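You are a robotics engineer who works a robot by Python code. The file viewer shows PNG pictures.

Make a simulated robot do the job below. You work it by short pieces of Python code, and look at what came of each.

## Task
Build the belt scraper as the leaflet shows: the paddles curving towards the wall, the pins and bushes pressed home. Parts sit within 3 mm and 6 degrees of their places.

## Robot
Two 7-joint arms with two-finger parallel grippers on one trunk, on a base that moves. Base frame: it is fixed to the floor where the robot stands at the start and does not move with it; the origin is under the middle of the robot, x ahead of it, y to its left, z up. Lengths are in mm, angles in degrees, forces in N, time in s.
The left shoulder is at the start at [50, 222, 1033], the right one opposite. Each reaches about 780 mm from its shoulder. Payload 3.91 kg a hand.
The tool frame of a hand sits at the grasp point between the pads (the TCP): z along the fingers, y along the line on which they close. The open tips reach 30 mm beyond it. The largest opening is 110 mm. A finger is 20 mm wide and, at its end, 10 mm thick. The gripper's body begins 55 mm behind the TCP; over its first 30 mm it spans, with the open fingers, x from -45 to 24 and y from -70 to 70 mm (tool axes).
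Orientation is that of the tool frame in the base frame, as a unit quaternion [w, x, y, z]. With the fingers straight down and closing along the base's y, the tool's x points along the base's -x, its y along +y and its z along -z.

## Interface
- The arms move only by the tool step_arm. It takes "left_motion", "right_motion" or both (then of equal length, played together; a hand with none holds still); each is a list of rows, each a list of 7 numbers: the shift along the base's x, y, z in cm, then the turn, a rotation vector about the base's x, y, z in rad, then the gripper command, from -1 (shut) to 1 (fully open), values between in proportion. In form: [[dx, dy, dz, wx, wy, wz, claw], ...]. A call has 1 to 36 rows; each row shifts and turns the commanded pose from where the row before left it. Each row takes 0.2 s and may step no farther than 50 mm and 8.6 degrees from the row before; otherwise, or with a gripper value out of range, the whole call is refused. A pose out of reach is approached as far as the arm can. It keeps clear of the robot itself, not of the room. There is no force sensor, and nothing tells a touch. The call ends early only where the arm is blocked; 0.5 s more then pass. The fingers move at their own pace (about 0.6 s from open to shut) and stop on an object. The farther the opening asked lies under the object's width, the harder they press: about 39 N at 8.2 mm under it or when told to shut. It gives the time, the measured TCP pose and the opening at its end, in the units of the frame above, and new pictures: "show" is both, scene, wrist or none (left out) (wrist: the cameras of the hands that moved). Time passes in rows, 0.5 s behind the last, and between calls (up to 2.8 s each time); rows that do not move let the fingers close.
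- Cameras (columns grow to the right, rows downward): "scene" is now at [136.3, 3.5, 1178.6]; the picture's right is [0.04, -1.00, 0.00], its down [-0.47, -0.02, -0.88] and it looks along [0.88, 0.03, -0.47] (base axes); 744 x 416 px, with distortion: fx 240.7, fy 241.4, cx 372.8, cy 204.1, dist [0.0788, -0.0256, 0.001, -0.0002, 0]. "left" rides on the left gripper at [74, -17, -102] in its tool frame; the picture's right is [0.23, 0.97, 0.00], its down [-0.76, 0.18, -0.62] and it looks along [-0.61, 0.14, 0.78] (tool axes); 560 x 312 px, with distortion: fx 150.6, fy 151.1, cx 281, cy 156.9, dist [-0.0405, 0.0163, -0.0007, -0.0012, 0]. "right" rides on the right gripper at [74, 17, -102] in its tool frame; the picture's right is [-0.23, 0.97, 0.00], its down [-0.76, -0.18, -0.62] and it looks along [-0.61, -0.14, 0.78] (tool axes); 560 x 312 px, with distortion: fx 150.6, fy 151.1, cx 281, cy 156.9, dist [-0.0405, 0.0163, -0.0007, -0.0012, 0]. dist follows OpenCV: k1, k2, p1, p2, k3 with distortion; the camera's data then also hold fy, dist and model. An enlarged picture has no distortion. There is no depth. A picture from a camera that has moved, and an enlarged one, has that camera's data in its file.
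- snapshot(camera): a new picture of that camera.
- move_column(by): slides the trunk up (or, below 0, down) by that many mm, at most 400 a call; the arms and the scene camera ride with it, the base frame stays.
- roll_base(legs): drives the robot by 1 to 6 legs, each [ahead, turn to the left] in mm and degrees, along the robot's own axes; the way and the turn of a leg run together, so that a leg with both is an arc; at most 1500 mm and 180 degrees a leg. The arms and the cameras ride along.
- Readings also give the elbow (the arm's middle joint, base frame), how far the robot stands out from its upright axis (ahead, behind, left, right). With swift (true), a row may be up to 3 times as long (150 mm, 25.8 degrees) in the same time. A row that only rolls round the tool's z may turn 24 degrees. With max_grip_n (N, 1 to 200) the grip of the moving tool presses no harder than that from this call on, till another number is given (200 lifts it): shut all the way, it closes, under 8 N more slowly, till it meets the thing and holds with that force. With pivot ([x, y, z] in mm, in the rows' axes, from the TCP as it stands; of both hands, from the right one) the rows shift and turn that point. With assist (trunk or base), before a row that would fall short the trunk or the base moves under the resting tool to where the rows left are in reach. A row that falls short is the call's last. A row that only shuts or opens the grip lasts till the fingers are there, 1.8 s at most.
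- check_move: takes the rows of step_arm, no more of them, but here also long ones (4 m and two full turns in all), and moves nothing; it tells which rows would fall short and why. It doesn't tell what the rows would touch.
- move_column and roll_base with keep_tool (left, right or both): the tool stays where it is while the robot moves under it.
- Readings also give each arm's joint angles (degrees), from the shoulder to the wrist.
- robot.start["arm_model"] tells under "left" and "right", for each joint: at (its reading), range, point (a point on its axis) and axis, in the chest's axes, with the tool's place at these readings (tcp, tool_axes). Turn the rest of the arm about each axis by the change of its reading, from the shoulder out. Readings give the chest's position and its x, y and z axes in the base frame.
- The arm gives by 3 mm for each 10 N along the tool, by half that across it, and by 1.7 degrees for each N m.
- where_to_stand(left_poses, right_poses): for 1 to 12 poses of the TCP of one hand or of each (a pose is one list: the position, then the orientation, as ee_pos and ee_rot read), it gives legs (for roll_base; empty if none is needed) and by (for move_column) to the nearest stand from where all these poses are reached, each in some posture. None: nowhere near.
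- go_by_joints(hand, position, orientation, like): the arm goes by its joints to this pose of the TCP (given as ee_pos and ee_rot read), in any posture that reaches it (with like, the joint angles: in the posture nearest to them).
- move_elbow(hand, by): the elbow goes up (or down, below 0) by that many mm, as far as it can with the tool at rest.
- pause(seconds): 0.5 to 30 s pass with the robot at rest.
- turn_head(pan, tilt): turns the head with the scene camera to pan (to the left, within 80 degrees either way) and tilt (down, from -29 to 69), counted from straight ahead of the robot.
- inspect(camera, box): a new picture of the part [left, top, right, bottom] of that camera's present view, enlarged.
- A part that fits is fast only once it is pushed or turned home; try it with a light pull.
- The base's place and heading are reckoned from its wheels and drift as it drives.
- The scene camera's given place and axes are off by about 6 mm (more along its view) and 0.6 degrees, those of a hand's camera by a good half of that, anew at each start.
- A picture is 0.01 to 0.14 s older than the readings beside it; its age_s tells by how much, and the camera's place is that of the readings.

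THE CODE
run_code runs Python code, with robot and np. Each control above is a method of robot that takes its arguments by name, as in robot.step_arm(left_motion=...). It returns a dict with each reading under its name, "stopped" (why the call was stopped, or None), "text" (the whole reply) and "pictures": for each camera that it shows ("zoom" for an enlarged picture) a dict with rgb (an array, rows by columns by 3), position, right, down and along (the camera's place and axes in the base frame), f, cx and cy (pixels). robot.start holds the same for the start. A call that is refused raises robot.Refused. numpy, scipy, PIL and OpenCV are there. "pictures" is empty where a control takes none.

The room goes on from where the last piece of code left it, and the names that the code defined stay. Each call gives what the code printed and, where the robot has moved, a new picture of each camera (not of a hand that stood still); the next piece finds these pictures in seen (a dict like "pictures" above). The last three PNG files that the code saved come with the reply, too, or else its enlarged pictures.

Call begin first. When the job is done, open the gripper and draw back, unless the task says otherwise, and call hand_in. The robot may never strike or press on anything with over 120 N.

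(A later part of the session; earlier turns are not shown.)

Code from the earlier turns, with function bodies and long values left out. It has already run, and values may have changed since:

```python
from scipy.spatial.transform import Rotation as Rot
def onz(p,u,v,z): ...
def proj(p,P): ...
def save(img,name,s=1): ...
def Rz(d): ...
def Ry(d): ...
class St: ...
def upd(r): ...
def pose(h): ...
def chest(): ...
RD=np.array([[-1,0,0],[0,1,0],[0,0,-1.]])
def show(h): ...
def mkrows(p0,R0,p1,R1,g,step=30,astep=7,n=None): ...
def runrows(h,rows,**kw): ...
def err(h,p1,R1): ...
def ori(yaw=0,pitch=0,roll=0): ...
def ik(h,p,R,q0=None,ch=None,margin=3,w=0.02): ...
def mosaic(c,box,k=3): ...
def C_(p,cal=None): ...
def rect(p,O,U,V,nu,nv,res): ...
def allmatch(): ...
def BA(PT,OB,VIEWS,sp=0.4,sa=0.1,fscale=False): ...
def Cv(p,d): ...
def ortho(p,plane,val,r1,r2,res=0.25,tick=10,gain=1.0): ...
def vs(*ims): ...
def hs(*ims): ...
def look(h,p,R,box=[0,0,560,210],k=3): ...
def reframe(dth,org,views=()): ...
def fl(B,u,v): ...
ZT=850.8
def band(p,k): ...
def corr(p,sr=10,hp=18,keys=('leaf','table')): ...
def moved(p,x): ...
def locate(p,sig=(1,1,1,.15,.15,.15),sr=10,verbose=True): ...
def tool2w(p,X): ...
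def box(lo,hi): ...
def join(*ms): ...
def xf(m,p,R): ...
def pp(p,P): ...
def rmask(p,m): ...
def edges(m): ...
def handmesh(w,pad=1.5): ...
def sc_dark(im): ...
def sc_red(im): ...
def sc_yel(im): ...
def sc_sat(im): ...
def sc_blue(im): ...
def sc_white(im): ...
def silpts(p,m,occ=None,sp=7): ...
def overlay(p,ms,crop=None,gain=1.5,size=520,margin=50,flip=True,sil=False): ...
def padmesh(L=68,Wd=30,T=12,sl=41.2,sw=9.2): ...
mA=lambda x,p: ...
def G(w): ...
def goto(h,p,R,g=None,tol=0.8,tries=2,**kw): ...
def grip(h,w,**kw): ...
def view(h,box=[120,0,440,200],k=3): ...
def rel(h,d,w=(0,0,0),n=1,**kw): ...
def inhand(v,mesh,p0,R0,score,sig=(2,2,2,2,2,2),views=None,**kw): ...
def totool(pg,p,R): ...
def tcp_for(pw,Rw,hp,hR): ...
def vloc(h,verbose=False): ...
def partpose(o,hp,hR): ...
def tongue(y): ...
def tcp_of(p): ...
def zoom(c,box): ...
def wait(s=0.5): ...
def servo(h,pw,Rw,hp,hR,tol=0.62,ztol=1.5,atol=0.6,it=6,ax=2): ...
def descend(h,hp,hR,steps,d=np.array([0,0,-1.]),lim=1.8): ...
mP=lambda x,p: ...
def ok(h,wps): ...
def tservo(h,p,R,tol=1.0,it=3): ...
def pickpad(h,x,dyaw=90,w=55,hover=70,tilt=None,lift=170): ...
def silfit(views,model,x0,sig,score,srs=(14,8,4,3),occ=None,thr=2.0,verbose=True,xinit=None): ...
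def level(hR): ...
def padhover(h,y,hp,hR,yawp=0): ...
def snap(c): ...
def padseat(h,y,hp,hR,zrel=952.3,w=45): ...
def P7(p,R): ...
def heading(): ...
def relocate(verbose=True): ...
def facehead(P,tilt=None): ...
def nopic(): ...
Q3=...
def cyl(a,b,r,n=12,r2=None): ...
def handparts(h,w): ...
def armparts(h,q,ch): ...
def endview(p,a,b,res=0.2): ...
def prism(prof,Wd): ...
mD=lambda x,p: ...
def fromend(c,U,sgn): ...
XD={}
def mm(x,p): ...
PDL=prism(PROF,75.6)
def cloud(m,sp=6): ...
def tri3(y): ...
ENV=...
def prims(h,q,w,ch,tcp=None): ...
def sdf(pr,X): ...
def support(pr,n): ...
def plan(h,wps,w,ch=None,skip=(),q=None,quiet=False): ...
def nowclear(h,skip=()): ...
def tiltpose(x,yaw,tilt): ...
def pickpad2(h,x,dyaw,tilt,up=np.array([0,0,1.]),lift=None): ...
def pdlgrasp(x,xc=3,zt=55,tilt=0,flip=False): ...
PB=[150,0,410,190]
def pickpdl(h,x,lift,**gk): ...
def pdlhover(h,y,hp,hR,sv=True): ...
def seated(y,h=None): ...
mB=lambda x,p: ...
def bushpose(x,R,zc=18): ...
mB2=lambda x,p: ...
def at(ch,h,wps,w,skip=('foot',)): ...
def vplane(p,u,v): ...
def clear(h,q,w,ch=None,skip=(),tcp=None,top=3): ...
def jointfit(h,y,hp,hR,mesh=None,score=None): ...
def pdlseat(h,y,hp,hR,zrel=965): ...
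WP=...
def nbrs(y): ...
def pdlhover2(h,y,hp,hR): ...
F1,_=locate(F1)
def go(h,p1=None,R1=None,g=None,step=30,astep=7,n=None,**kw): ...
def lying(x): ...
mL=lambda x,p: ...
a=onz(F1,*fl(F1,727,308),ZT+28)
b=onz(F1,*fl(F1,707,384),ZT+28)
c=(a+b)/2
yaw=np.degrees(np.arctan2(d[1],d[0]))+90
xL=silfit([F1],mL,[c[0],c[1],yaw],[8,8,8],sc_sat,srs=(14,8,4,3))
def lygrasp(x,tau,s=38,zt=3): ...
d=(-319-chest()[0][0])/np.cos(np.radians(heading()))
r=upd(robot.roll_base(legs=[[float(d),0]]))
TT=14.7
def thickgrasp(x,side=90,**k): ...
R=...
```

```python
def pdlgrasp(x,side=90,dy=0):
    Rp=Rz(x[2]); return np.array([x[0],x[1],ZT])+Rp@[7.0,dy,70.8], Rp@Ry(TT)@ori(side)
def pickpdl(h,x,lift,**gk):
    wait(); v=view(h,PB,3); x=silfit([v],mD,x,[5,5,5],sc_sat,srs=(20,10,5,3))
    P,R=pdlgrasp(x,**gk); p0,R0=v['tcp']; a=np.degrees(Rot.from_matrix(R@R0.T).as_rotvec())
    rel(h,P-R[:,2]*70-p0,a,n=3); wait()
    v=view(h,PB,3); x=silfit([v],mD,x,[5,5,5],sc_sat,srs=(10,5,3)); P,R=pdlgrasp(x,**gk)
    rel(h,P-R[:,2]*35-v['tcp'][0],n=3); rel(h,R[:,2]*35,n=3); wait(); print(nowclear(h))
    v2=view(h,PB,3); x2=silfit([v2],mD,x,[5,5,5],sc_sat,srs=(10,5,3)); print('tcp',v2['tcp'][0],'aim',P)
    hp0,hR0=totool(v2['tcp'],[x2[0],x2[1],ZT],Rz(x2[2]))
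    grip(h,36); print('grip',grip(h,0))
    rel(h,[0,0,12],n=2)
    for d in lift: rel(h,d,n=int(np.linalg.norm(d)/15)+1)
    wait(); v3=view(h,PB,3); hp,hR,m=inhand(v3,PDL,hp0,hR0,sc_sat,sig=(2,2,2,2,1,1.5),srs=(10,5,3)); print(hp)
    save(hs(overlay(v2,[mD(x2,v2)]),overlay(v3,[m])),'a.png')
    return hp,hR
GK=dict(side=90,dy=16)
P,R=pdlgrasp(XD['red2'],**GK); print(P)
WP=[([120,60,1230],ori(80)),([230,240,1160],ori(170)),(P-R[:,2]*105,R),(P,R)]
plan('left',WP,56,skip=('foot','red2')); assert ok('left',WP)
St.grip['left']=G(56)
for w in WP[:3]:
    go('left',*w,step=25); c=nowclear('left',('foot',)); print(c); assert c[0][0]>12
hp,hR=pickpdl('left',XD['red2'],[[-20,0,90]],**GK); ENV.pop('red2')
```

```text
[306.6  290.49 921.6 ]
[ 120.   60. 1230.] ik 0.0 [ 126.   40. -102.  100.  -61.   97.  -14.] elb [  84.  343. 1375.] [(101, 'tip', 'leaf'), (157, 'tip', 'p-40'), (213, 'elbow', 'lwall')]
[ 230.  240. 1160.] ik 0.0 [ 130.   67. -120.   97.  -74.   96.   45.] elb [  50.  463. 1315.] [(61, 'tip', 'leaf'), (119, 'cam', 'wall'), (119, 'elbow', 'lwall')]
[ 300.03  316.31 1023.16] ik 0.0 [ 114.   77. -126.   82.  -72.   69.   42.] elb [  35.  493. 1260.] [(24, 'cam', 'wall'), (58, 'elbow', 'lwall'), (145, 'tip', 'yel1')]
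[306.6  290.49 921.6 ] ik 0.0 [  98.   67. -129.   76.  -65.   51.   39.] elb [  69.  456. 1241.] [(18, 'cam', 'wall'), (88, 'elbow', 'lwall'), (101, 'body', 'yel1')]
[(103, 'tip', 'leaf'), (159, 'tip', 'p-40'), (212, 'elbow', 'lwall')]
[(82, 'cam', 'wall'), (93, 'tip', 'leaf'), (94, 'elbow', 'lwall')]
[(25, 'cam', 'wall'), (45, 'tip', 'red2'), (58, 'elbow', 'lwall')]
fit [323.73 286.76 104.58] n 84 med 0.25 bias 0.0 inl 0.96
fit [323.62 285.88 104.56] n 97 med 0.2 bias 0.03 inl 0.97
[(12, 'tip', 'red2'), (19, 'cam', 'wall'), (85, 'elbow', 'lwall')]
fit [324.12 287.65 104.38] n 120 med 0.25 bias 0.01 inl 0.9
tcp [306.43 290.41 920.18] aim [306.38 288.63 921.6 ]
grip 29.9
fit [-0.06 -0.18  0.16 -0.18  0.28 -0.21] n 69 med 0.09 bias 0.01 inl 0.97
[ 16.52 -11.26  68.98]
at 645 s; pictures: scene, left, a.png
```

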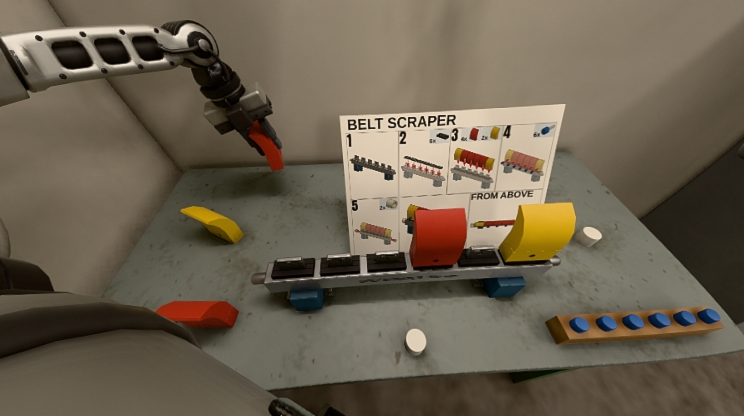

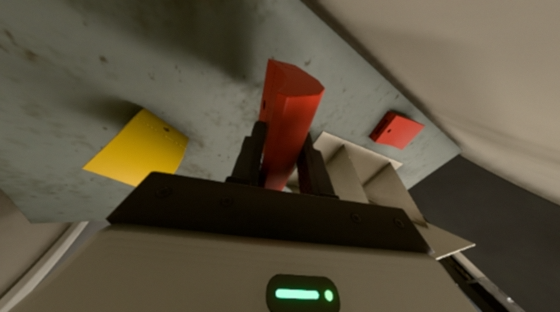

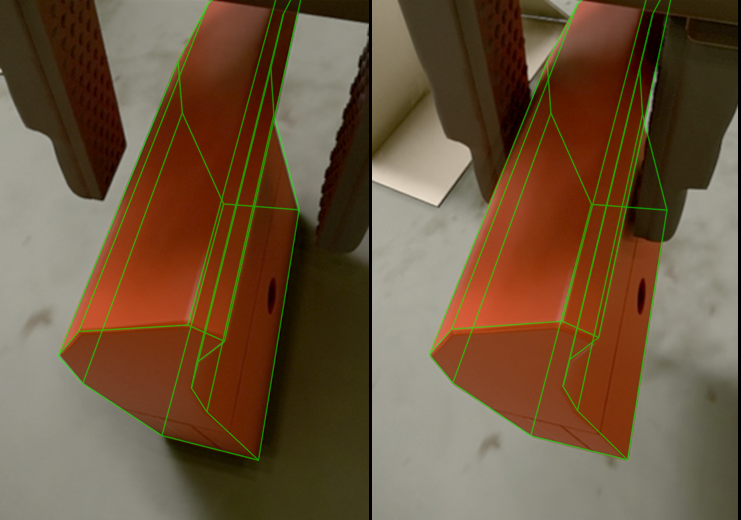

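```python
def carry(h,wps,w,step=18,astep=5,minclear=8):
    for p,R in wps:
        go(h,p,R,step=step,astep=astep); c=nowclear(h,('foot',)); ww=St.r[h+'_grip_width']; print(np.round(p),ww,c)
        assert abs(ww-w)<2.5,'grip changed'
        assert c[0][0]>minclear
def pdlhover2(h,y,hp,hR):
    Rw=np.eye(3); pt,Rt=tcp_for([0.1,y,1085],Rw,hp,hR)
    go(h,pt,Rt,step=18,astep=5); wait()
    v=view(h,PB,3); hp,hR,m=inhand(v,PDL,hp,hR,sc_sat,sig=(1,1,.5,.5,.5,.5),srs=(6,4,3),occ=nbrs(y)); print(hp)
    assert silfit.q[0]>25 and silfit.q[1]>0.75
    servo(h,[0.1,y,1070],Rw,hp,hR,tol=0.8,ztol=3,it=3)
    servo(h,[0.1,y,1035],Rw,hp,hR,tol=1.0,ztol=3,it=2)
    servo(h,[0.1,y,1004],Rw,hp,hR,tol=1.2,ztol=3,it=1)
    o=servo(h,[0.1,y,996],Rw,hp,hR)
    s=C_(snap('scene')); c=proj(s,[0,y,1020])[0]; s=view('scene',[c[0]-60,c[1]-45,c[0]+60,c[1]+45],4)
    ms=[xf(PDL,*partpose(o,hp,hR)),tongue(y)]
    save(hs(overlay(o,ms,size=600,margin=70),overlay(s,ms,size=600,margin=90)),'a.png')
    return hp,hR
def pw(p,yaw): return tcp_for(p,Rz(yaw),hp,hR)
WP=[pw([230,280,1040],70),pw([100,220,1090],25),pw([20,70,1095],0)]
plan('left',WP+[pw([0,40,1085],0),pw([0,40,964],0)],30,skip=('foot',)); assert ok('left',WP+[pw([0,40,1085],0),pw([0,40,964],0)])
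carry('left',WP,30)
hp,hR=pdlhover2('left',40,hp,hR)
```

```text
[ 217.21  291.9  1109.66] ik 0.0 [ 119.   84. -111.   98.  -72.   91.   23.] elb [  10.  514. 1258.] [(44, 'elbow', 'lwall'), (85, 'cam', 'wall'), (143, 'body', 'leaf')]
[  99.37  237.46 1159.66] ik 0.0 [ 124.   81. -106.  119.  -61.  103.    6.] elb [  17.  507. 1273.] [(41, 'elbow', 'lwall'), (129, 'cam', 'wall'), (135, 'tip', 'leaf')]
[  26.81   86.09 1164.66] ik 0.0 [ 120.   48. -102.  119.  -53.   88.    7.] elb [  93.  373. 1342.] [(63, 'elbow', 'lwall'), (135, 'cam', 'leaf'), (154, 'tip', 'beam')]
[   6.81   56.09 1154.66] ik 0.0 [ 118.   41. -102.  119.  -53.   84.   11.] elb [ 100.  340. 1348.] [(73, 'tip', 'p-40'), (128, 'tip', 'beam'), (158, 'body', 'leaf')]
[   6.81   56.09 1033.66] ik 0.0 [ 106.   40. -112.  122.  -71.   70.   12.] elb [ 118.  325. 1298.] [(13, 'tip', 'beam'), (38, 'body', 'p-40'), (97, 'body', 'leaf')]
[ 217.  292. 1110.] 29.9 [(44, 'elbow', 'lwall'), (86, 'cam', 'wall'), (143, 'body', 'leaf')]
[  99.  237. 1160.] 29.9 [(48, 'elbow', 'lwall'), (144, 'cam', 'leaf'), (159, 'tip', 'beam')]
[  27.   86. 1165.] 29.9 [(104, 'tip', 'p-40'), (143, 'tip', 'beam'), (146, 'body', 'leaf')]
fit [ 0.14 -1.1  -0.39  0.92 -0.09  0.22] n 70 med 0.29 bias -0.17 inl 0.9
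[ 16.66 -12.36  68.59]
 servo e [ -1.62  -0.41 -12.11] a [-0.12  0.5   0.34]
 servo e [-0.48 -0.47  0.28] a [-0.13  0.49  0.35]
 servo e [ -0.52  -0.44 -34.76] a [-0.13  0.49  0.34]
 servo e [-0.65 -1.27  0.63] a [-0.13  0.92  0.32]
 servo e [ 0.1  -0.03 -0.7 ] a [ 0.2  -0.09  0.32]
 servo e [  0.12  -0.02 -31.69] a [ 0.19 -0.08  0.34]
 servo e [ 0.7   0.63 -0.64] a [ 0.2  -0.13  0.36]
 servo e [ 0.65  0.63 -8.67] a [ 0.2  -0.13  0.36]
 servo e [ 0.6   0.52 -0.22] a [ 0.18 -0.08  0.34]
at 663 s; pictures: scene, left, a.png
```

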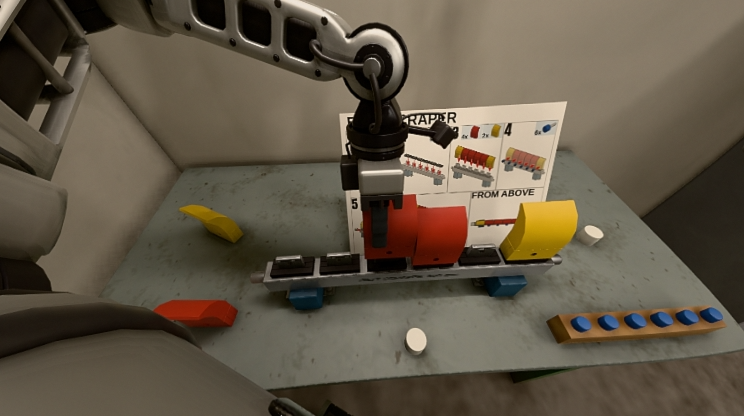

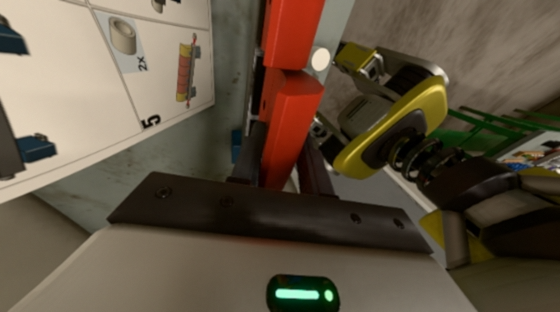

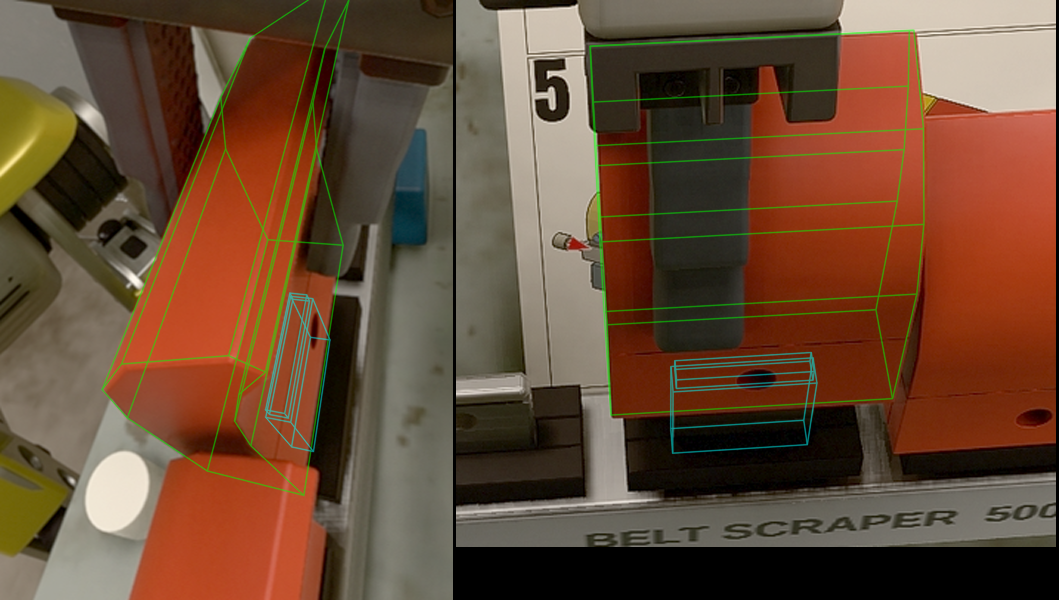

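```python
def jointfit(h,y,hp,hR):
    o=vloc(h); o['w']=St.r[h+'_grip_width']
    s=C_(snap('scene')); c=proj(s,[0,y,1020])[0]; s=view('scene',[c[0]-110,c[1]-100,c[0]+110,c[1]+70],3); s,_=locate(s,sig=(.5,.5,.5,.1,.1,.1),verbose=False)
    p0,R0=partpose(o,hp,hR); hm=xf(handmesh(o['w']),*o['tcp'])
    f=lambda x,p: xf(PDL,p0+x[:3],Rot.from_rotvec(np.radians(x[3:])).as_matrix()@R0)
    x=silfit([o,s],f,np.zeros(6),[2,2,2,1,1,1],sc_sat,srs=(5,3),occ=[hm]+nbrs(y),thr=5); print('joint',p0+x[:3],np.degrees(Rot.from_matrix(Rot.from_rotvec(np.radians(x[3:])).as_matrix()@R0).as_rotvec()))
    return p0+x[:3]
def pdlseat(h,y,hp,hR,zrel=964.3):
    p=jointfit(h,y,hp,hR)
    if abs(p[0]-0.1)>1.2 or abs(p[1]-y)>1.2: print('off'); nopic(); return False
    o,k=descend(h,hp,hR,[6,4,4])
    if not k or abs(St.r[h+'_grip_width']-30)>1.5: save(overlay(o,[xf(PDL,*partpose(o,hp,hR)),tongue(y)],size=600,margin=70),'a.png'); return False
    dz=partpose(o,hp,hR)[0][2]-zrel
    o,k=descend(h,hp,hR,[dz/2,dz/2])
    if not k: nopic(); return False
    print(grip(h,52)); wait(); rel(h,-pose(h)[1][:,2]*85,n=5); rel(h,[0,0,30],n=2); wait(); seated(y,h)
    ENV[f'p{y}']=cloud(xf(PDL,[0,y,963.5],np.eye(3))); return True
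pdlseat('left',40,hp,hR)
```

```text
fit [-0.01  0.   -0.27  0.08 -0.02 -0.03] n 100 med 0.39 bias -0.27 inl 0.81
joint [ -0.5   39.47 995.91] [-0.09  0.06 -0.37]
 step 6 [  0.02  39.27 990.86] lag 0.5 w 29.9
 step 4 [  0.41  40.5  986.7 ] lag 0.3 w 29.9
 step 4 [  0.39  40.47 982.31] lag -0.1 w 29.9
 step 9.004632303001927 [  0.41  40.34 973.87] lag 0.6 w 29.9
 step 9.004632303001927 [  0.45  40.54 964.25] lag -0.0 w 29.9
51.8
at 674 s; pictures: scene, left, a.png
```

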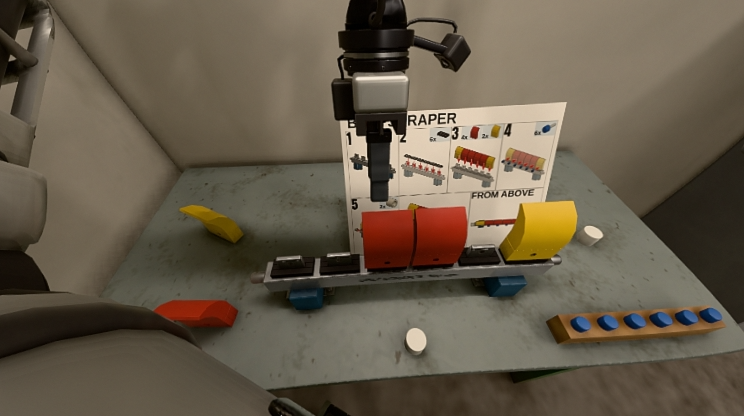

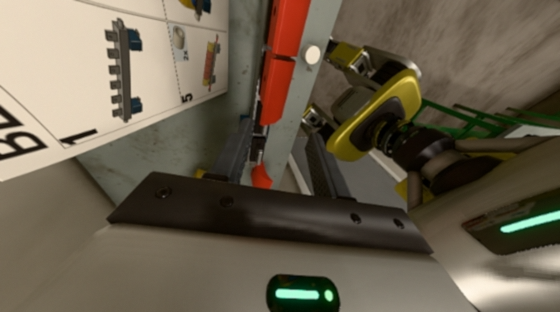

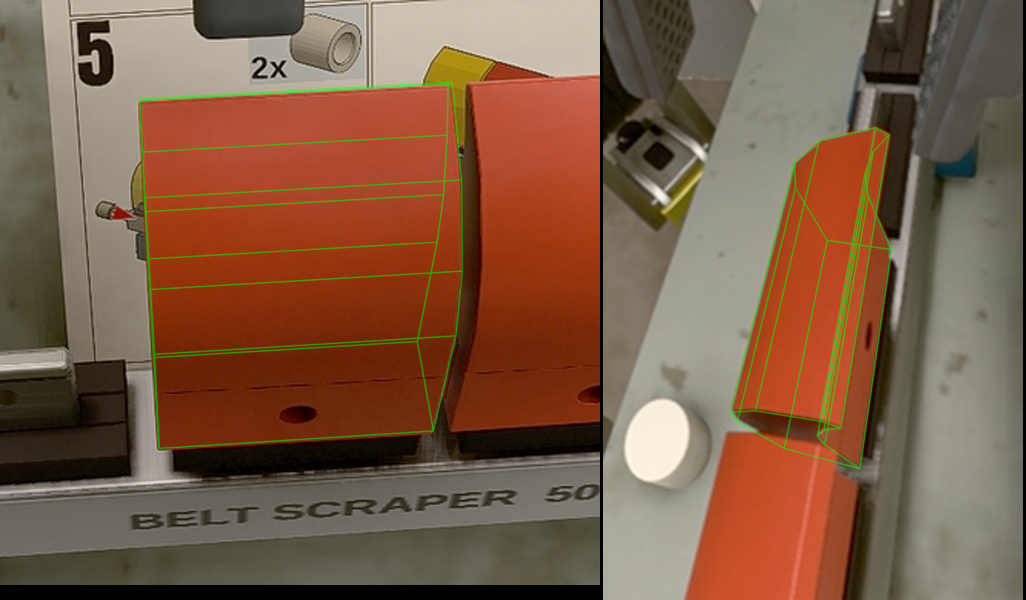

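```python
nopic()
P,R=lygrasp(xL,55,s=32,zt=4); print(P)
WP=[([80,180,1190],ori(80)),([230,230,1130],ori(95,-25)),([300,170,1030],R),(P-R[:,2]*110,R),(P-R[:,2]*50,R),(P,R)]
plan('left',WP,94,skip=('foot',)); print(ok('left',WP))
```

```text
[332.38 -44.74 880.2 ]
[  80.  180. 1190.] ik 0.0 [ 131.   66. -104.  125.  -63.  100.  -13.] elb [  49.  461. 1321.] [(74, 'tip', 'p40'), (103, 'tip', 'p-40'), (109, 'tip', 'leaf')]
[ 230.  230. 1130.] ik 0.0 [ 119.   82. -110.  102.  -69.   78.  -37.] elb [  18.  508. 1259.] [(50, 'elbow', 'lwall'), (95, 'tip', 'leaf'), (125, 'fing', 'wall')]
[ 300.  170. 1030.] ik 0.0 [  92.   74. -111.   86.  -31.   39.  -77.] elb [  49.  480. 1231.] [(52, 'elbow', 'lwall'), (61, 'tip', 'leaf'), (97, 'fing', 'wall')]
[316.7   43.99 943.29] ik 0.0 [  78.   50. -107.   71.  -22.   27.  -83.] elb [ 107.  377. 1185.] [(35, 'fing', 'leaf'), (38, 'fing', 'wall'), (67, 'tip', 'fallen')]
[325.25  -4.41 908.88] ik 0.0 [  72.   39. -104.   58.  -20.   28.  -86.] elb [ 114.  323. 1156.] [(11, 'tip', 'fallen'), (30, 'fing', 'wall'), (32, 'fing', 'leaf')]
[332.38 -44.74 880.2 ] ik 0.0 [  68.   28. -101.   42.  -18.   31.  -89.] elb [ 108.  268. 1127.] [(9, 'tip', 'fallen'), (16, 'carr', 'leaf'), (23, 'fing', 'wall')]
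True
at 674 s; pictures: scene, n.png
```

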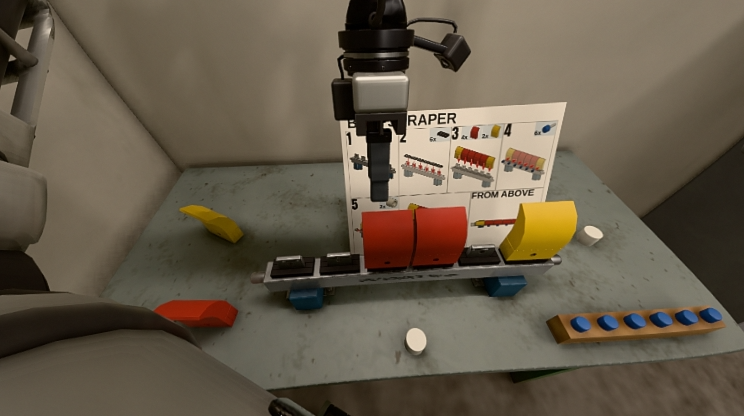

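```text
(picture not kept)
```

```python
St.grip['left']=G(92)
for w in WP[:4]:
    go('left',*w,step=22); c=nowclear('left',('foot',)); print(c); assert c[0][0]>15
wait(); v=view('left',[0,0,560,200],2.4)
xL=silfit([v],mL,xL,[8,8,8],sc_sat,srs=(14,8,4,3))
save(overlay(v,[mL(xL,0),tri3(25),box([70,-311,851],[262,110,855])],crop=np.vstack([mL(xL,0)[0],[[200,25,950]]]),size=1100,margin=200),'a.png')
save(hs(overlay(F1,[tri3(25)],size=500),overlay(Q3,[tri3(25),tri3(-227)],size=500,margin=200)),'b.png')
```

```text
[(93, 'elbow', 'lwall'), (104, 'tip', 'leaf'), (137, 'tip', 'p40')]
[(51, 'elbow', 'lwall'), (92, 'tip', 'leaf'), (128, 'fing', 'wall')]
[(56, 'fing', 'wall'), (68, 'fing', 'leaf'), (71, 'elbow', 'lwall')]
[(35, 'fing', 'leaf'), (42, 'fing', 'wall'), (70, 'tip', 'fallen')]
fit [328.4  -28.74  99.98] n 100 med 0.57 bias -0.57 inl 0.88
at 682 s; pictures: scene, left, a.png, b.png
```

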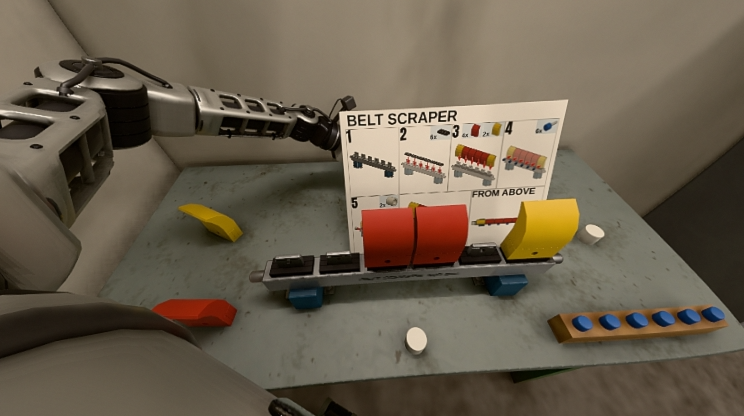

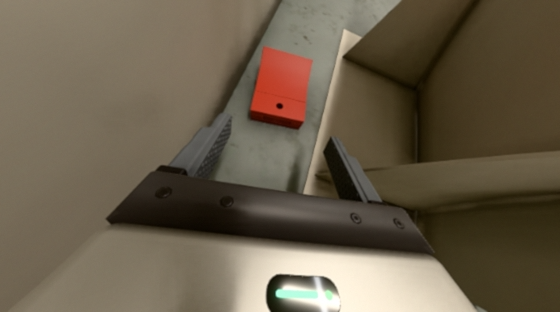

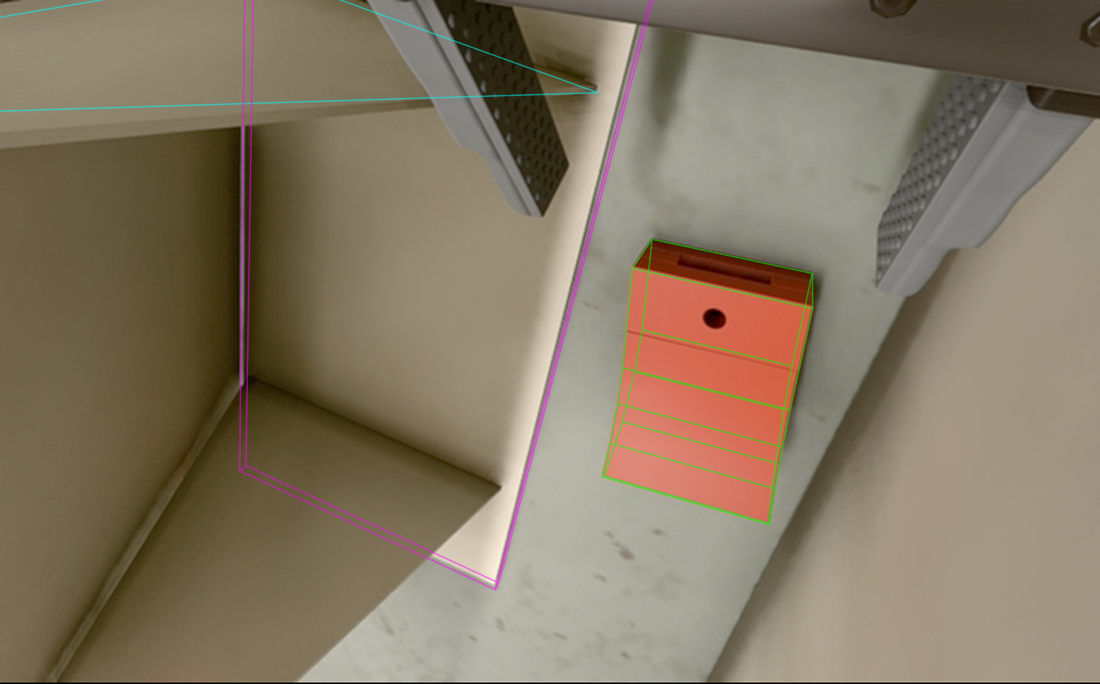

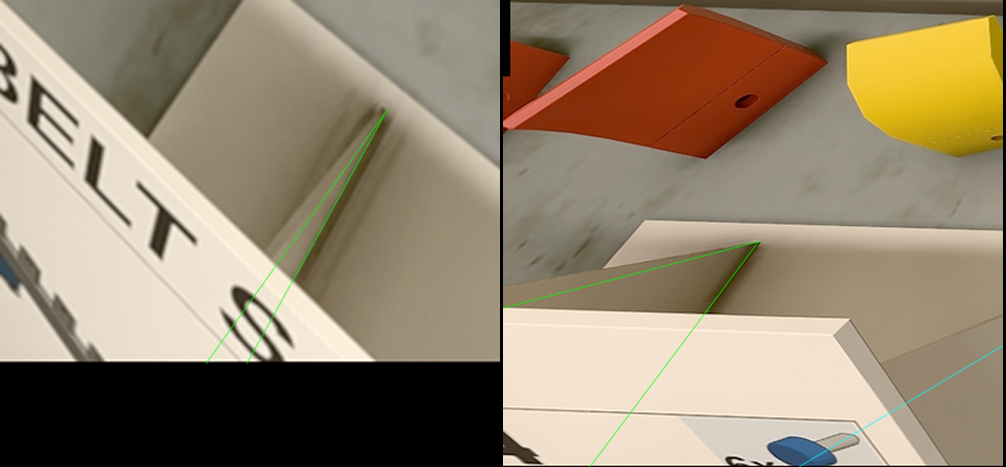

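```python
P,R=lygrasp(xL,55,s=32,zt=4)
p0,R0=v['tcp']; a=np.degrees(Rot.from_matrix(R@R0.T).as_rotvec())
rel('left',P-R[:,2]*50-p0,a,n=5); wait(); print(nowclear('left',('foot',)))
v=view('left',PB,3); xL=silfit([v],mL,xL,[8,8,8],sc_sat,srs=(10,5,3)); P,R=lygrasp(xL,55,s=32,zt=4)
rel('left',P-v['tcp'][0],n=6); wait(); print(nowclear('left',('foot',)))
v2=view('left',PB,3); x2=silfit([v2],mL,xL,[8,8,8],sc_sat,srs=(10,5,3)); print(v2['tcp'][0],P)
hp0,hR0=totool(v2['tcp'],*lying(x2))
grip('left',80); print(grip('left',0))
rel('left',[0,4,12],n=2); rel('left',-R[:,2]*50,n=5); rel('left',-R[:,2]*50,n=4); wait(); print(nowclear('left',('foot','fallen')))
v3=view('left',PB,3); hp,hR,m=inhand(v3,PDL,hp0,hR0,sc_sat,sig=(2,2,2,1,3,1.5),srs=(10,5,3)); print(hp)
save(hs(overlay(v2,[mL(x2,v2)]),overlay(v3,[m])),'a.png'); ENV.pop('fallen')
```

```text
[(10, 'tip', 'fallen'), (31, 'fing', 'wall'), (32, 'fing', 'leaf')]
fit [330.14 -31.08  99.71] n 139 med 0.94 bias -0.89 inl 0.64
[(7, 'fing', 'fallen'), (18, 'carr', 'leaf'), (22, 'fing', 'wall')]
fit [329.42 -29.58  99.97] n 147 med 0.46 bias -0.25 inl 0.98
[333.49 -47.61 879.23] [333.05 -48.09 880.2 ]
75.9
[(44, 'fing', 'wall'), (47, 'fing', 'leaf'), (93, 'body', 'table')]
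fit [-1.83 -0.5   0.09  0.52  1.35  0.12] n 123 med 0.21 bias -0.02 inl 0.98
[-24.22   0.39  -6.8 ]
at 692 s; pictures: scene, left, a.png
```

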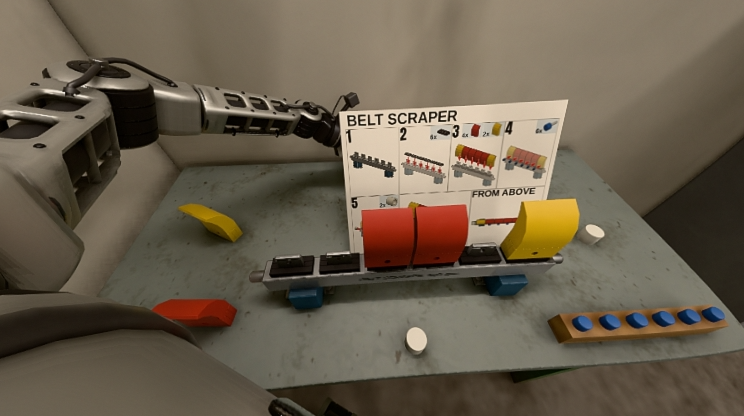

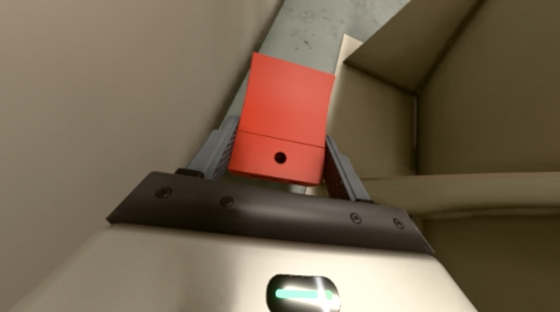

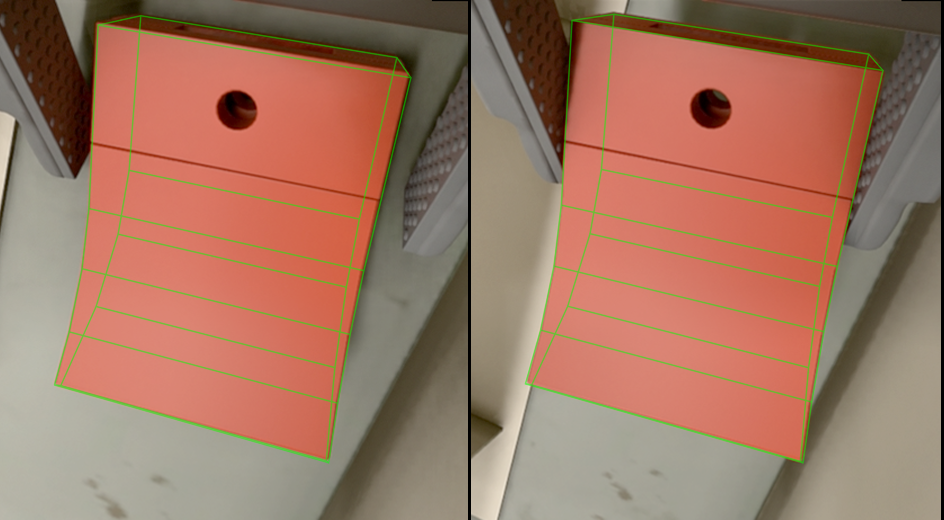

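```python
nopic()
def lp(x,z): p,R=lying(x); return tcp_for(p+[0,0,z],R,hp,hR)
xT=[240,250,180]
WP=[lp([305,190,100],90),lp([280,270,140],80),lp(xT,50),lp(xT,1)]
plan('left',WP,76,skip=('foot',)); print(ok('left',WP))
Rg=ori(180,12); Pg=np.array([xT[0]+60,xT[1],ZT+8])-Rg[:,2]*30
hpg,hRg=totool((Pg,Rg),*lying(xT))
q=ik('left',*WP[-1])[0]
for p,R_ in [(Pg+[0,0,80],Rg),(Pg,Rg),(Pg+[0,0,100],ori(180,-30)),tcp_for([330,270,ZT+60],Rz(180),hpg,hRg),tcp_for([330,270,ZT],Rz(180),hpg,hRg),tcp_for([270,270,ZT+10],Rz(180),hpg,hRg)]:
    q,e,pts=ik('left',p,R_,q,margin=0.5); print('  ',np.round(p),R_[:,2],'ik',round(e,1),q.round(),'elb',pts[3].round(),clear('left',q,92,None,('foot',)))
```

```text
[308.81 170.56 970.31] ik 0.0 [  81.   69. -106.   78.  -25.   39.  -86.] elb [  63.  463. 1205.] [(47, 'fing', 'wall'), (51, 'tip', 'leaf'), (98, 'body', 'table')]
[295.41 257.56 960.31] ik 0.0 [  98.   87. -130.  104. -143.    8.   49.] elb [  -2.  525. 1222.] [(23, 'elbow', 'lwall'), (70, 'tip', 'wall'), (79, 'wrist', 'yel1')]
[259.8  250.37 930.31] ik 21.6 [ 106.   65. -146.  117. -164.   62.  118.] elb [  73.  450. 1251.] [(2, 'fore', 'red1'), (54, 'elbow', 'table'), (57, 'body', 'yel1')]
[259.8  250.37 881.31] ik 32.0 [  97.   56. -146.  110. -164.   62.  127.] elb [  97.  411. 1235.] [(37, 'body', 'table'), (58, 'wrist', 'leaf'), (65, 'wrist', 'beam')]
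left hand would fall short: row 3, 4 (row 3: joint 5 at its end (1 is at the shoulder); short by 16.0 mm and 13.0 degrees; another posture of the arm reaches the last pose; with assist the robot looks for a place from which the rows are in reach)
False
   [306. 250. 968.] [-0.21  0.   -0.98] ik 0.0 [ 103.   50. -132.   62.  121.  -77. -150.] elb [ 109.  376. 1262.] [(-15, 'cam', 'wall'), (105, 'body', 'leaf'), (154, 'tip', 'yel1')]
   [306. 250. 888.] [-0.21  0.   -0.98] ik 0.0 [  90.   45. -131.   54.  123.  -69. -154.] elb [ 118.  354. 1218.] [(-15, 'cam', 'wall'), (86, 'body', 'table'), (135, 'body', 'leaf')]
   [306. 250. 988.] [ 0.5  -0.   -0.87] ik 0.0 [ 122.   65. -146.  104.   63.  -50. -102.] elb [  62.  457. 1288.] [(76, 'cam', 'wall'), (80, 'body', 'leaf'), (86, 'elbow', 'lwall')]
   [307. 270. 977.] [ 0.98 -0.   -0.21] ik 0.0 [  96.   68. -145.  112.  -19.  -74.  -46.] elb [  67.  459. 1228.] [(63, 'wrist', 'beam'), (66, 'body', 'yel1'), (81, 'tip', 'wall')]
   [307. 270. 917.] [ 0.98 -0.   -0.21] ik 0.0 [  85.   59. -144.  102.  -21.  -77.  -35.] elb [  89.  423. 1199.] [(34, 'carr', 'table'), (52, 'body', 'yel1'), (57, 'wrist', 'beam')]
   [247. 270. 927.] [ 0.98 -0.   -0.21] ik 0.0 [  84.   63. -146.  114.  -24.  -87.  -38.] elb [  79.  440. 1199.] [(-2, 'wrist', 'beam'), (35, 'body', 'yel1'), (44, 'carr', 'table')]
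at 692 s; pictures: scene, n.png
```

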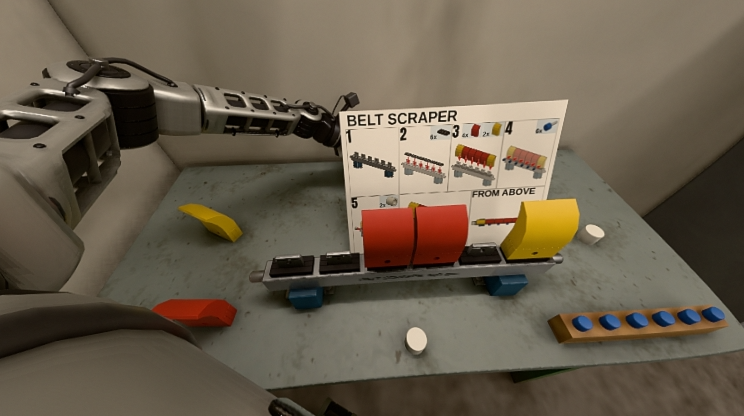

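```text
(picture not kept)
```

```python
nopic()
xT=[295,265,100]
WP=[lp([305,190,100],80),lp(xT,40),lp(xT,1)]
Rg=ori(100,12); dg=Rz(100)@[-1.,0,0]; Pg=np.array([xT[0],xT[1],ZT+8])+dg*60-Rg[:,2]*30
hpg,hRg=totool((Pg,Rg),*lying(xT))
Rl=WP[-1][1]
WP2=[(WP[-1][0]-Rl[:,2]*50,Rl),(WP[-1][0]+[0,20,130],ori(100,-30)),(Pg+[0,0,80],Rg),(Pg,Rg),(Pg+[0,0,90],Rg),(Pg+[0,0,110],ori(100,-35)),tcp_for([300,190,ZT+50],Rz(100),hpg,hRg),tcp_for([300,190,ZT],Rz(100),hpg,hRg)]
plan('left',WP+WP2,92,skip=('foot',)); print(ok('left',WP+WP2))
```

```text
[308.81 170.56 960.31] ik 0.0 [  78.   69. -105.   77.  -24.   38.  -87.] elb [  64.  460. 1200.] [(39, 'fing', 'wall'), (43, 'tip', 'leaf'), (96, 'carr', 'table')]
[298.81 245.56 920.31] ik 0.0 [  69.   73. -102.   71.  -15.   45. -103.] elb [  45.  481. 1188.] [(51, 'fing', 'wall'), (79, 'elbow', 'lwall'), (92, 'carr', 'table')]
[298.81 245.56 881.31] ik 0.0 [  62.   69. -101.   64.   -9.   46. -110.] elb [  54.  465. 1168.] [(26, 'carr', 'table'), (57, 'fing', 'wall'), (66, 'wrist', 'yel1')]
[292.07 285.33 910.86] ik 0.0 [  65.   76. -102.   68.  -11.   50. -109.] elb [  35.  490. 1188.] [(50, 'body', 'yel1'), (56, 'carr', 'table'), (56, 'elbow', 'lwall')]
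[ 298.81  265.56 1011.31] ik 0.0 [  95.   78. -107.   84.  -62.   60.  -56.] elb [  34.  496. 1232.] [(49, 'elbow', 'lwall'), (60, 'fing', 'wall'), (96, 'carr', 'yel1')]
[306.5  199.77 968.14] ik 0.0 [  96.   46. -117.   69.  -84.   81.  -30.] elb [ 118.  353. 1245.] [(45, 'carr', 'wall'), (60, 'body', 'leaf'), (166, 'body', 'table')]
[306.5  199.77 888.14] ik 0.0 [  86.   42. -118.   62.  -84.   72.  -31.] elb [ 122.  332. 1205.] [(45, 'carr', 'wall'), (56, 'wrist', 'leaf'), (86, 'body', 'table')]
[306.5  199.77 978.14] ik 0.0 [  97.   46. -117.   70.  -84.   82.  -30.] elb [ 117.  355. 1250.] [(45, 'carr', 'wall'), (55, 'body', 'leaf'), (176, 'body', 'table')]
[306.5  199.77 998.14] ik 0.0 [  89.   71. -103.   83.  -60.   52.  -54.] elb [  59.  469. 1223.] [(47, 'carr', 'wall'), (61, 'body', 'leaf'), (162, 'elbow', 'lwall')]
[295.95 212.99 967.04] ik 0.0 [  52.   72.  -84.   70.    9.   54. -122.] elb [  37.  482. 1163.] [(52, 'fing', 'wall'), (72, 'elbow', 'lwall'), (105, 'fing', 'leaf')]
[295.95 212.99 917.04] ik 0.0 [  47.   65.  -85.   60.   12.   58. -128.] elb [  46.  461. 1134.] [(34, 'carr', 'table'), (35, 'fore', 'yel1'), (61, 'fing', 'wall')]
True
at 692 s; pictures: scene, n.png
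```

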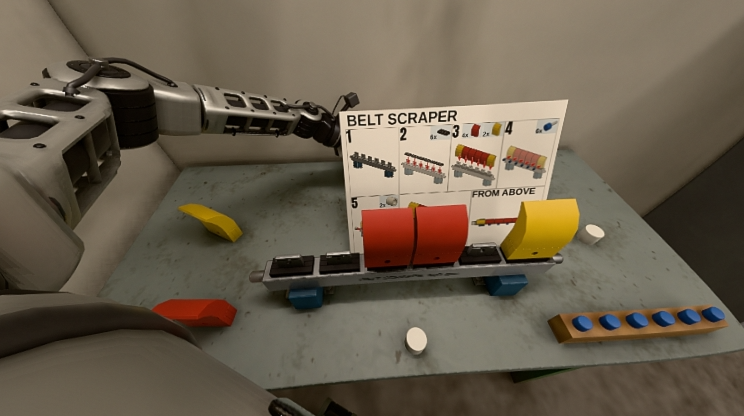

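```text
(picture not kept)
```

```python
carry('left',WP[:2],75.9)
wait(); v=view('left',PB,3); hp,hR,m=inhand(v,PDL,hp,hR,sc_sat,sig=(2,2,2,1,3,1.5),srs=(10,5,3))
o=vloc('left'); pt,Rt=lp(xT,1.0); rel('left',pt+[0,0,8]-o['tcp'][0],np.degrees(Rot.from_matrix(Rt@o['tcp'][1].T).as_rotvec()),n=4); rel('left',[0,0,-8],n=3); wait()
print(grip('left',94))
for w in WP2[:3]:
    go('left',*w,step=22); c=nowclear('left',('foot',)); print(c); assert c[0][0]>15
wait(); v=view('left',PB,3); xL=silfit([v],mL,xT,[8,8,8],sc_sat,srs=(20,10,5,3)); save(overlay(v,[mL(xL,0)]),'a.png')
```

```text
[309. 171. 960.] 76.0 [(53, 'fing', 'wall'), (89, 'elbow', 'lwall'), (105, 'body', 'table')]
[299. 246. 920.] 76.0 [(65, 'fing', 'wall'), (67, 'body', 'table'), (67, 'elbow', 'lwall')]
fit [ 0.1  -0.11 -0.23 -0.32 -0.1  -0.07] n 121 med 0.27 bias 0.0 inl 1.0
93.9
[(50, 'body', 'yel1'), (55, 'carr', 'table'), (58, 'elbow', 'lwall')]
[(58, 'fing', 'wall'), (59, 'elbow', 'lwall'), (141, 'carr', 'yel1')]
[(45, 'carr', 'wall'), (59, 'body', 'leaf'), (165, 'body', 'table')]
fit [295.77 263.54  99.52] n 111 med 1.1 bias -1.09 inl 0.68
at 704 s; pictures: scene, left, a.png
```

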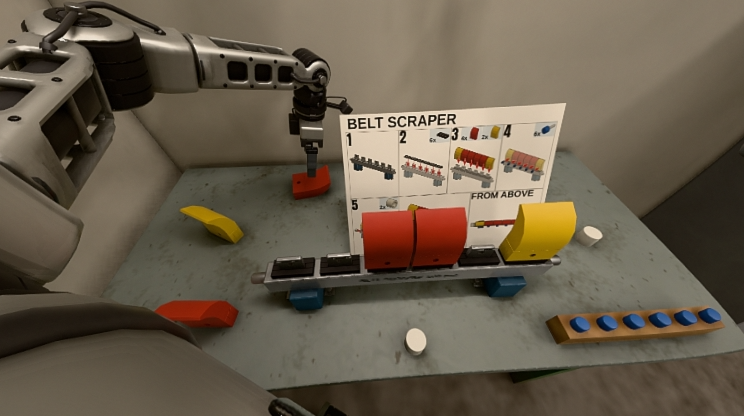

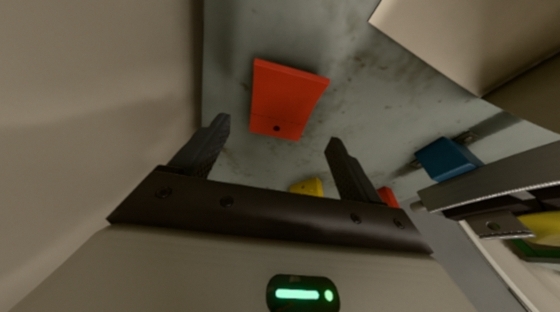

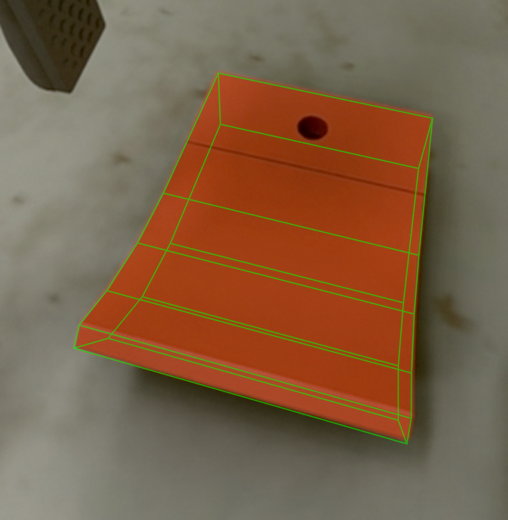

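```python
def regr(x):
    Rg=ori(x[2],12); return np.array([x[0],x[1],ZT+5.5])+Rz(x[2])@[-56.,0,0]-Rg[:,2]*30,Rg
Pg,Rg=regr(xL); p0,R0=v['tcp']
rel('left',Pg+[0,0,35]-p0,np.degrees(Rot.from_matrix(Rg@R0.T).as_rotvec()),n=3); wait()
v=view('left',PB,3); xL=silfit([v],mL,xL,[8,8,8],sc_sat,srs=(10,5,3)); Pg,Rg=regr(xL)
rel('left',Pg-v['tcp'][0],n=4); wait()
v2=view('left',[130,0,430,190],3); x2=silfit([v2],mL,xL,[8,8,8],sc_sat,srs=(10,5,3)); print(v2['tcp'][0],Pg)
hp0,hR0=totool(v2['tcp'],*lying(x2))
grip('left',80); print(grip('left',0)); rel('left',[0,0,12],n=2); rel('left',[0,0,70],n=5)
hp,hR=hp0,hR0
WP=[(Pg+[0,0,100],ori(100,-35)),tcp_for([300,190,ZT+30],Rz(100),hp,hR)]
carry('left',WP,76); wait()
v3=view('left',[130,0,430,190],3); hp,hR,m=inhand(v3,PDL,hp0,hR0,sc_sat,sig=(2,2,2,1,3,1.5),srs=(10,5,3)); print(hp)
s=view('scene',[260,130,380,220],4)
save(hs(overlay(v3,[m]),overlay(s,[m])),'a.png')
```

```text
fit [294.79 263.45  99.72] n 128 med 0.42 bias -0.23 inl 0.98
fit [294.88 265.61  99.81] n 78 med 0.11 bias 0.0 inl 0.96
[306.75 201.9  887.14] [305.3  202.1  885.64]
76.0
[305. 202. 986.] 76.0 [(58, 'body', 'wall'), (82, 'elbow', 'lwall'), (106, 'body', 'leaf')]
[297. 212. 946.] 76.0 [(53, 'wrist', 'yel1'), (62, 'body', 'table'), (67, 'fing', 'wall')]
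fit [ 2.96 -0.63  0.15  0.7   0.94 -0.22] n 79 med 0.4 bias 0.06 inl 0.92
[-55.79   0.79  35.45]
at 717 s; pictures: scene, left, a.png
```

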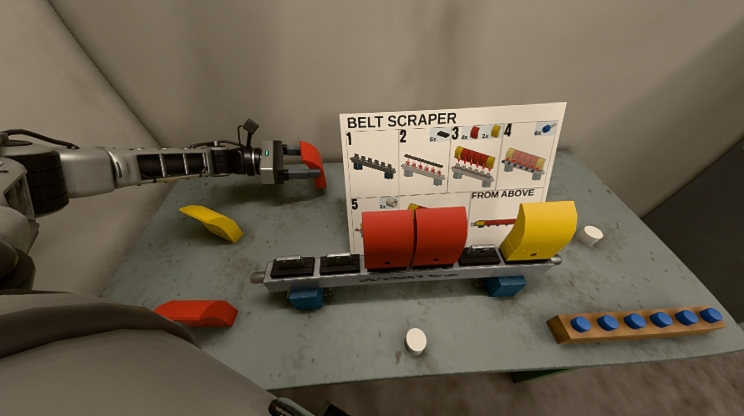

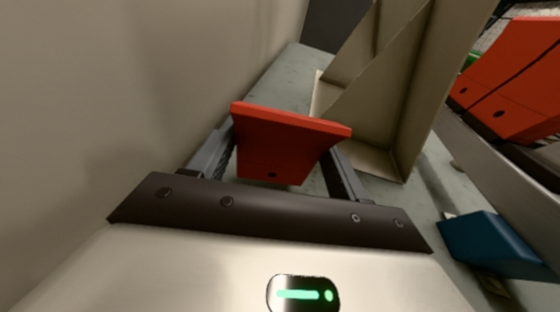

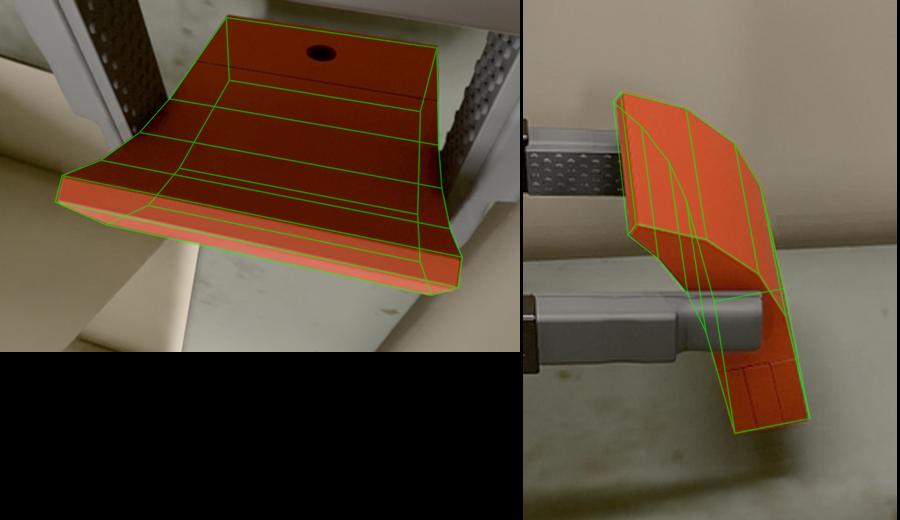

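```python
o=vloc('left',True); pt,Rt=tcp_for([300,190,ZT+0.3],Rz(100),hp,hR)
rel('left',pt+[0,0,8]-o['tcp'][0],np.degrees(Rot.from_matrix(Rt@o['tcp'][1].T).as_rotvec()),n=4); wait()
o=vloc('left'); p,Rp=partpose(o,hp,hR); print(p,Rp[:,2],nowclear('left',('foot',)))
rel('left',[0,0,ZT+0.2-p[2]],n=4); wait()
print(grip('left',84)); print(grip('left',100)); wait()
rel('left',-Rt[:,2]*30+[0,0,25],n=4); rel('left',-Rt[:,2]*25+[0,0,70],n=5); print(nowclear('left',('foot',)))
wait(); s=view('scene',[260,130,380,220],4); v=view('left',PB,3)
x=silfit([s,v],mD,[300,190,100],[8,8,8],sc_sat,srs=(20,10,5,3)); XD['red4']=x; ENV['red4']=cloud(mD(x,0))
save(hs(overlay(v,[mD(x,0)]),overlay(s,[mD(x,0)])),'a.png')
GK=dict(side=90,dy=10); P,R=pdlgrasp(x,**GK)
WP=[([285,250,1080],ori(130,-20)),(P-R[:,2]*115,R),(P,R)]
plan('left',WP,56,skip=('foot',)); print(ok('left',WP))
```

```text
locate: few 1
locate: few 1
[298.36 190.57 858.58] [ 0. -0.  1.] [(40, 'body', 'table'), (42, 'fore', 'yel1'), (69, 'fing', 'wall')]
84.0
100.0
[(40, 'elbow', 'lwall'), (64, 'fing', 'wall'), (92, 'body', 'yel1')]
fit [300.23 190.44  99.13] n 106 med 0.44 bias -0.24 inl 0.91
[ 285.  250. 1080.] ik 0.0 [ 72.  78. -65.  98. -92.  78.  -3.] elb [  34.  495. 1220.] [(24, 'elbow', 'lwall'), (72, 'tip', 'red4'), (84, 'body', 'wall')]
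[ 284.62  224.58 1032.84] ik 0.0 [ 70.  69. -68.  88. -88.  81.  54.] elb [  61.  463. 1202.] [(35, 'cam', 'wall'), (53, 'tip', 'red4'), (68, 'body', 'leaf')]
[289.25 195.76 921.6 ] ik 0.0 [ 61.  61. -73.  81. -93.  67.  53.] elb [  73.  434. 1163.] [(12, 'tip', 'red4'), (30, 'cam', 'wall'), (76, 'body', 'leaf')]
True
at 725 s; pictures: scene, left, a.png
```

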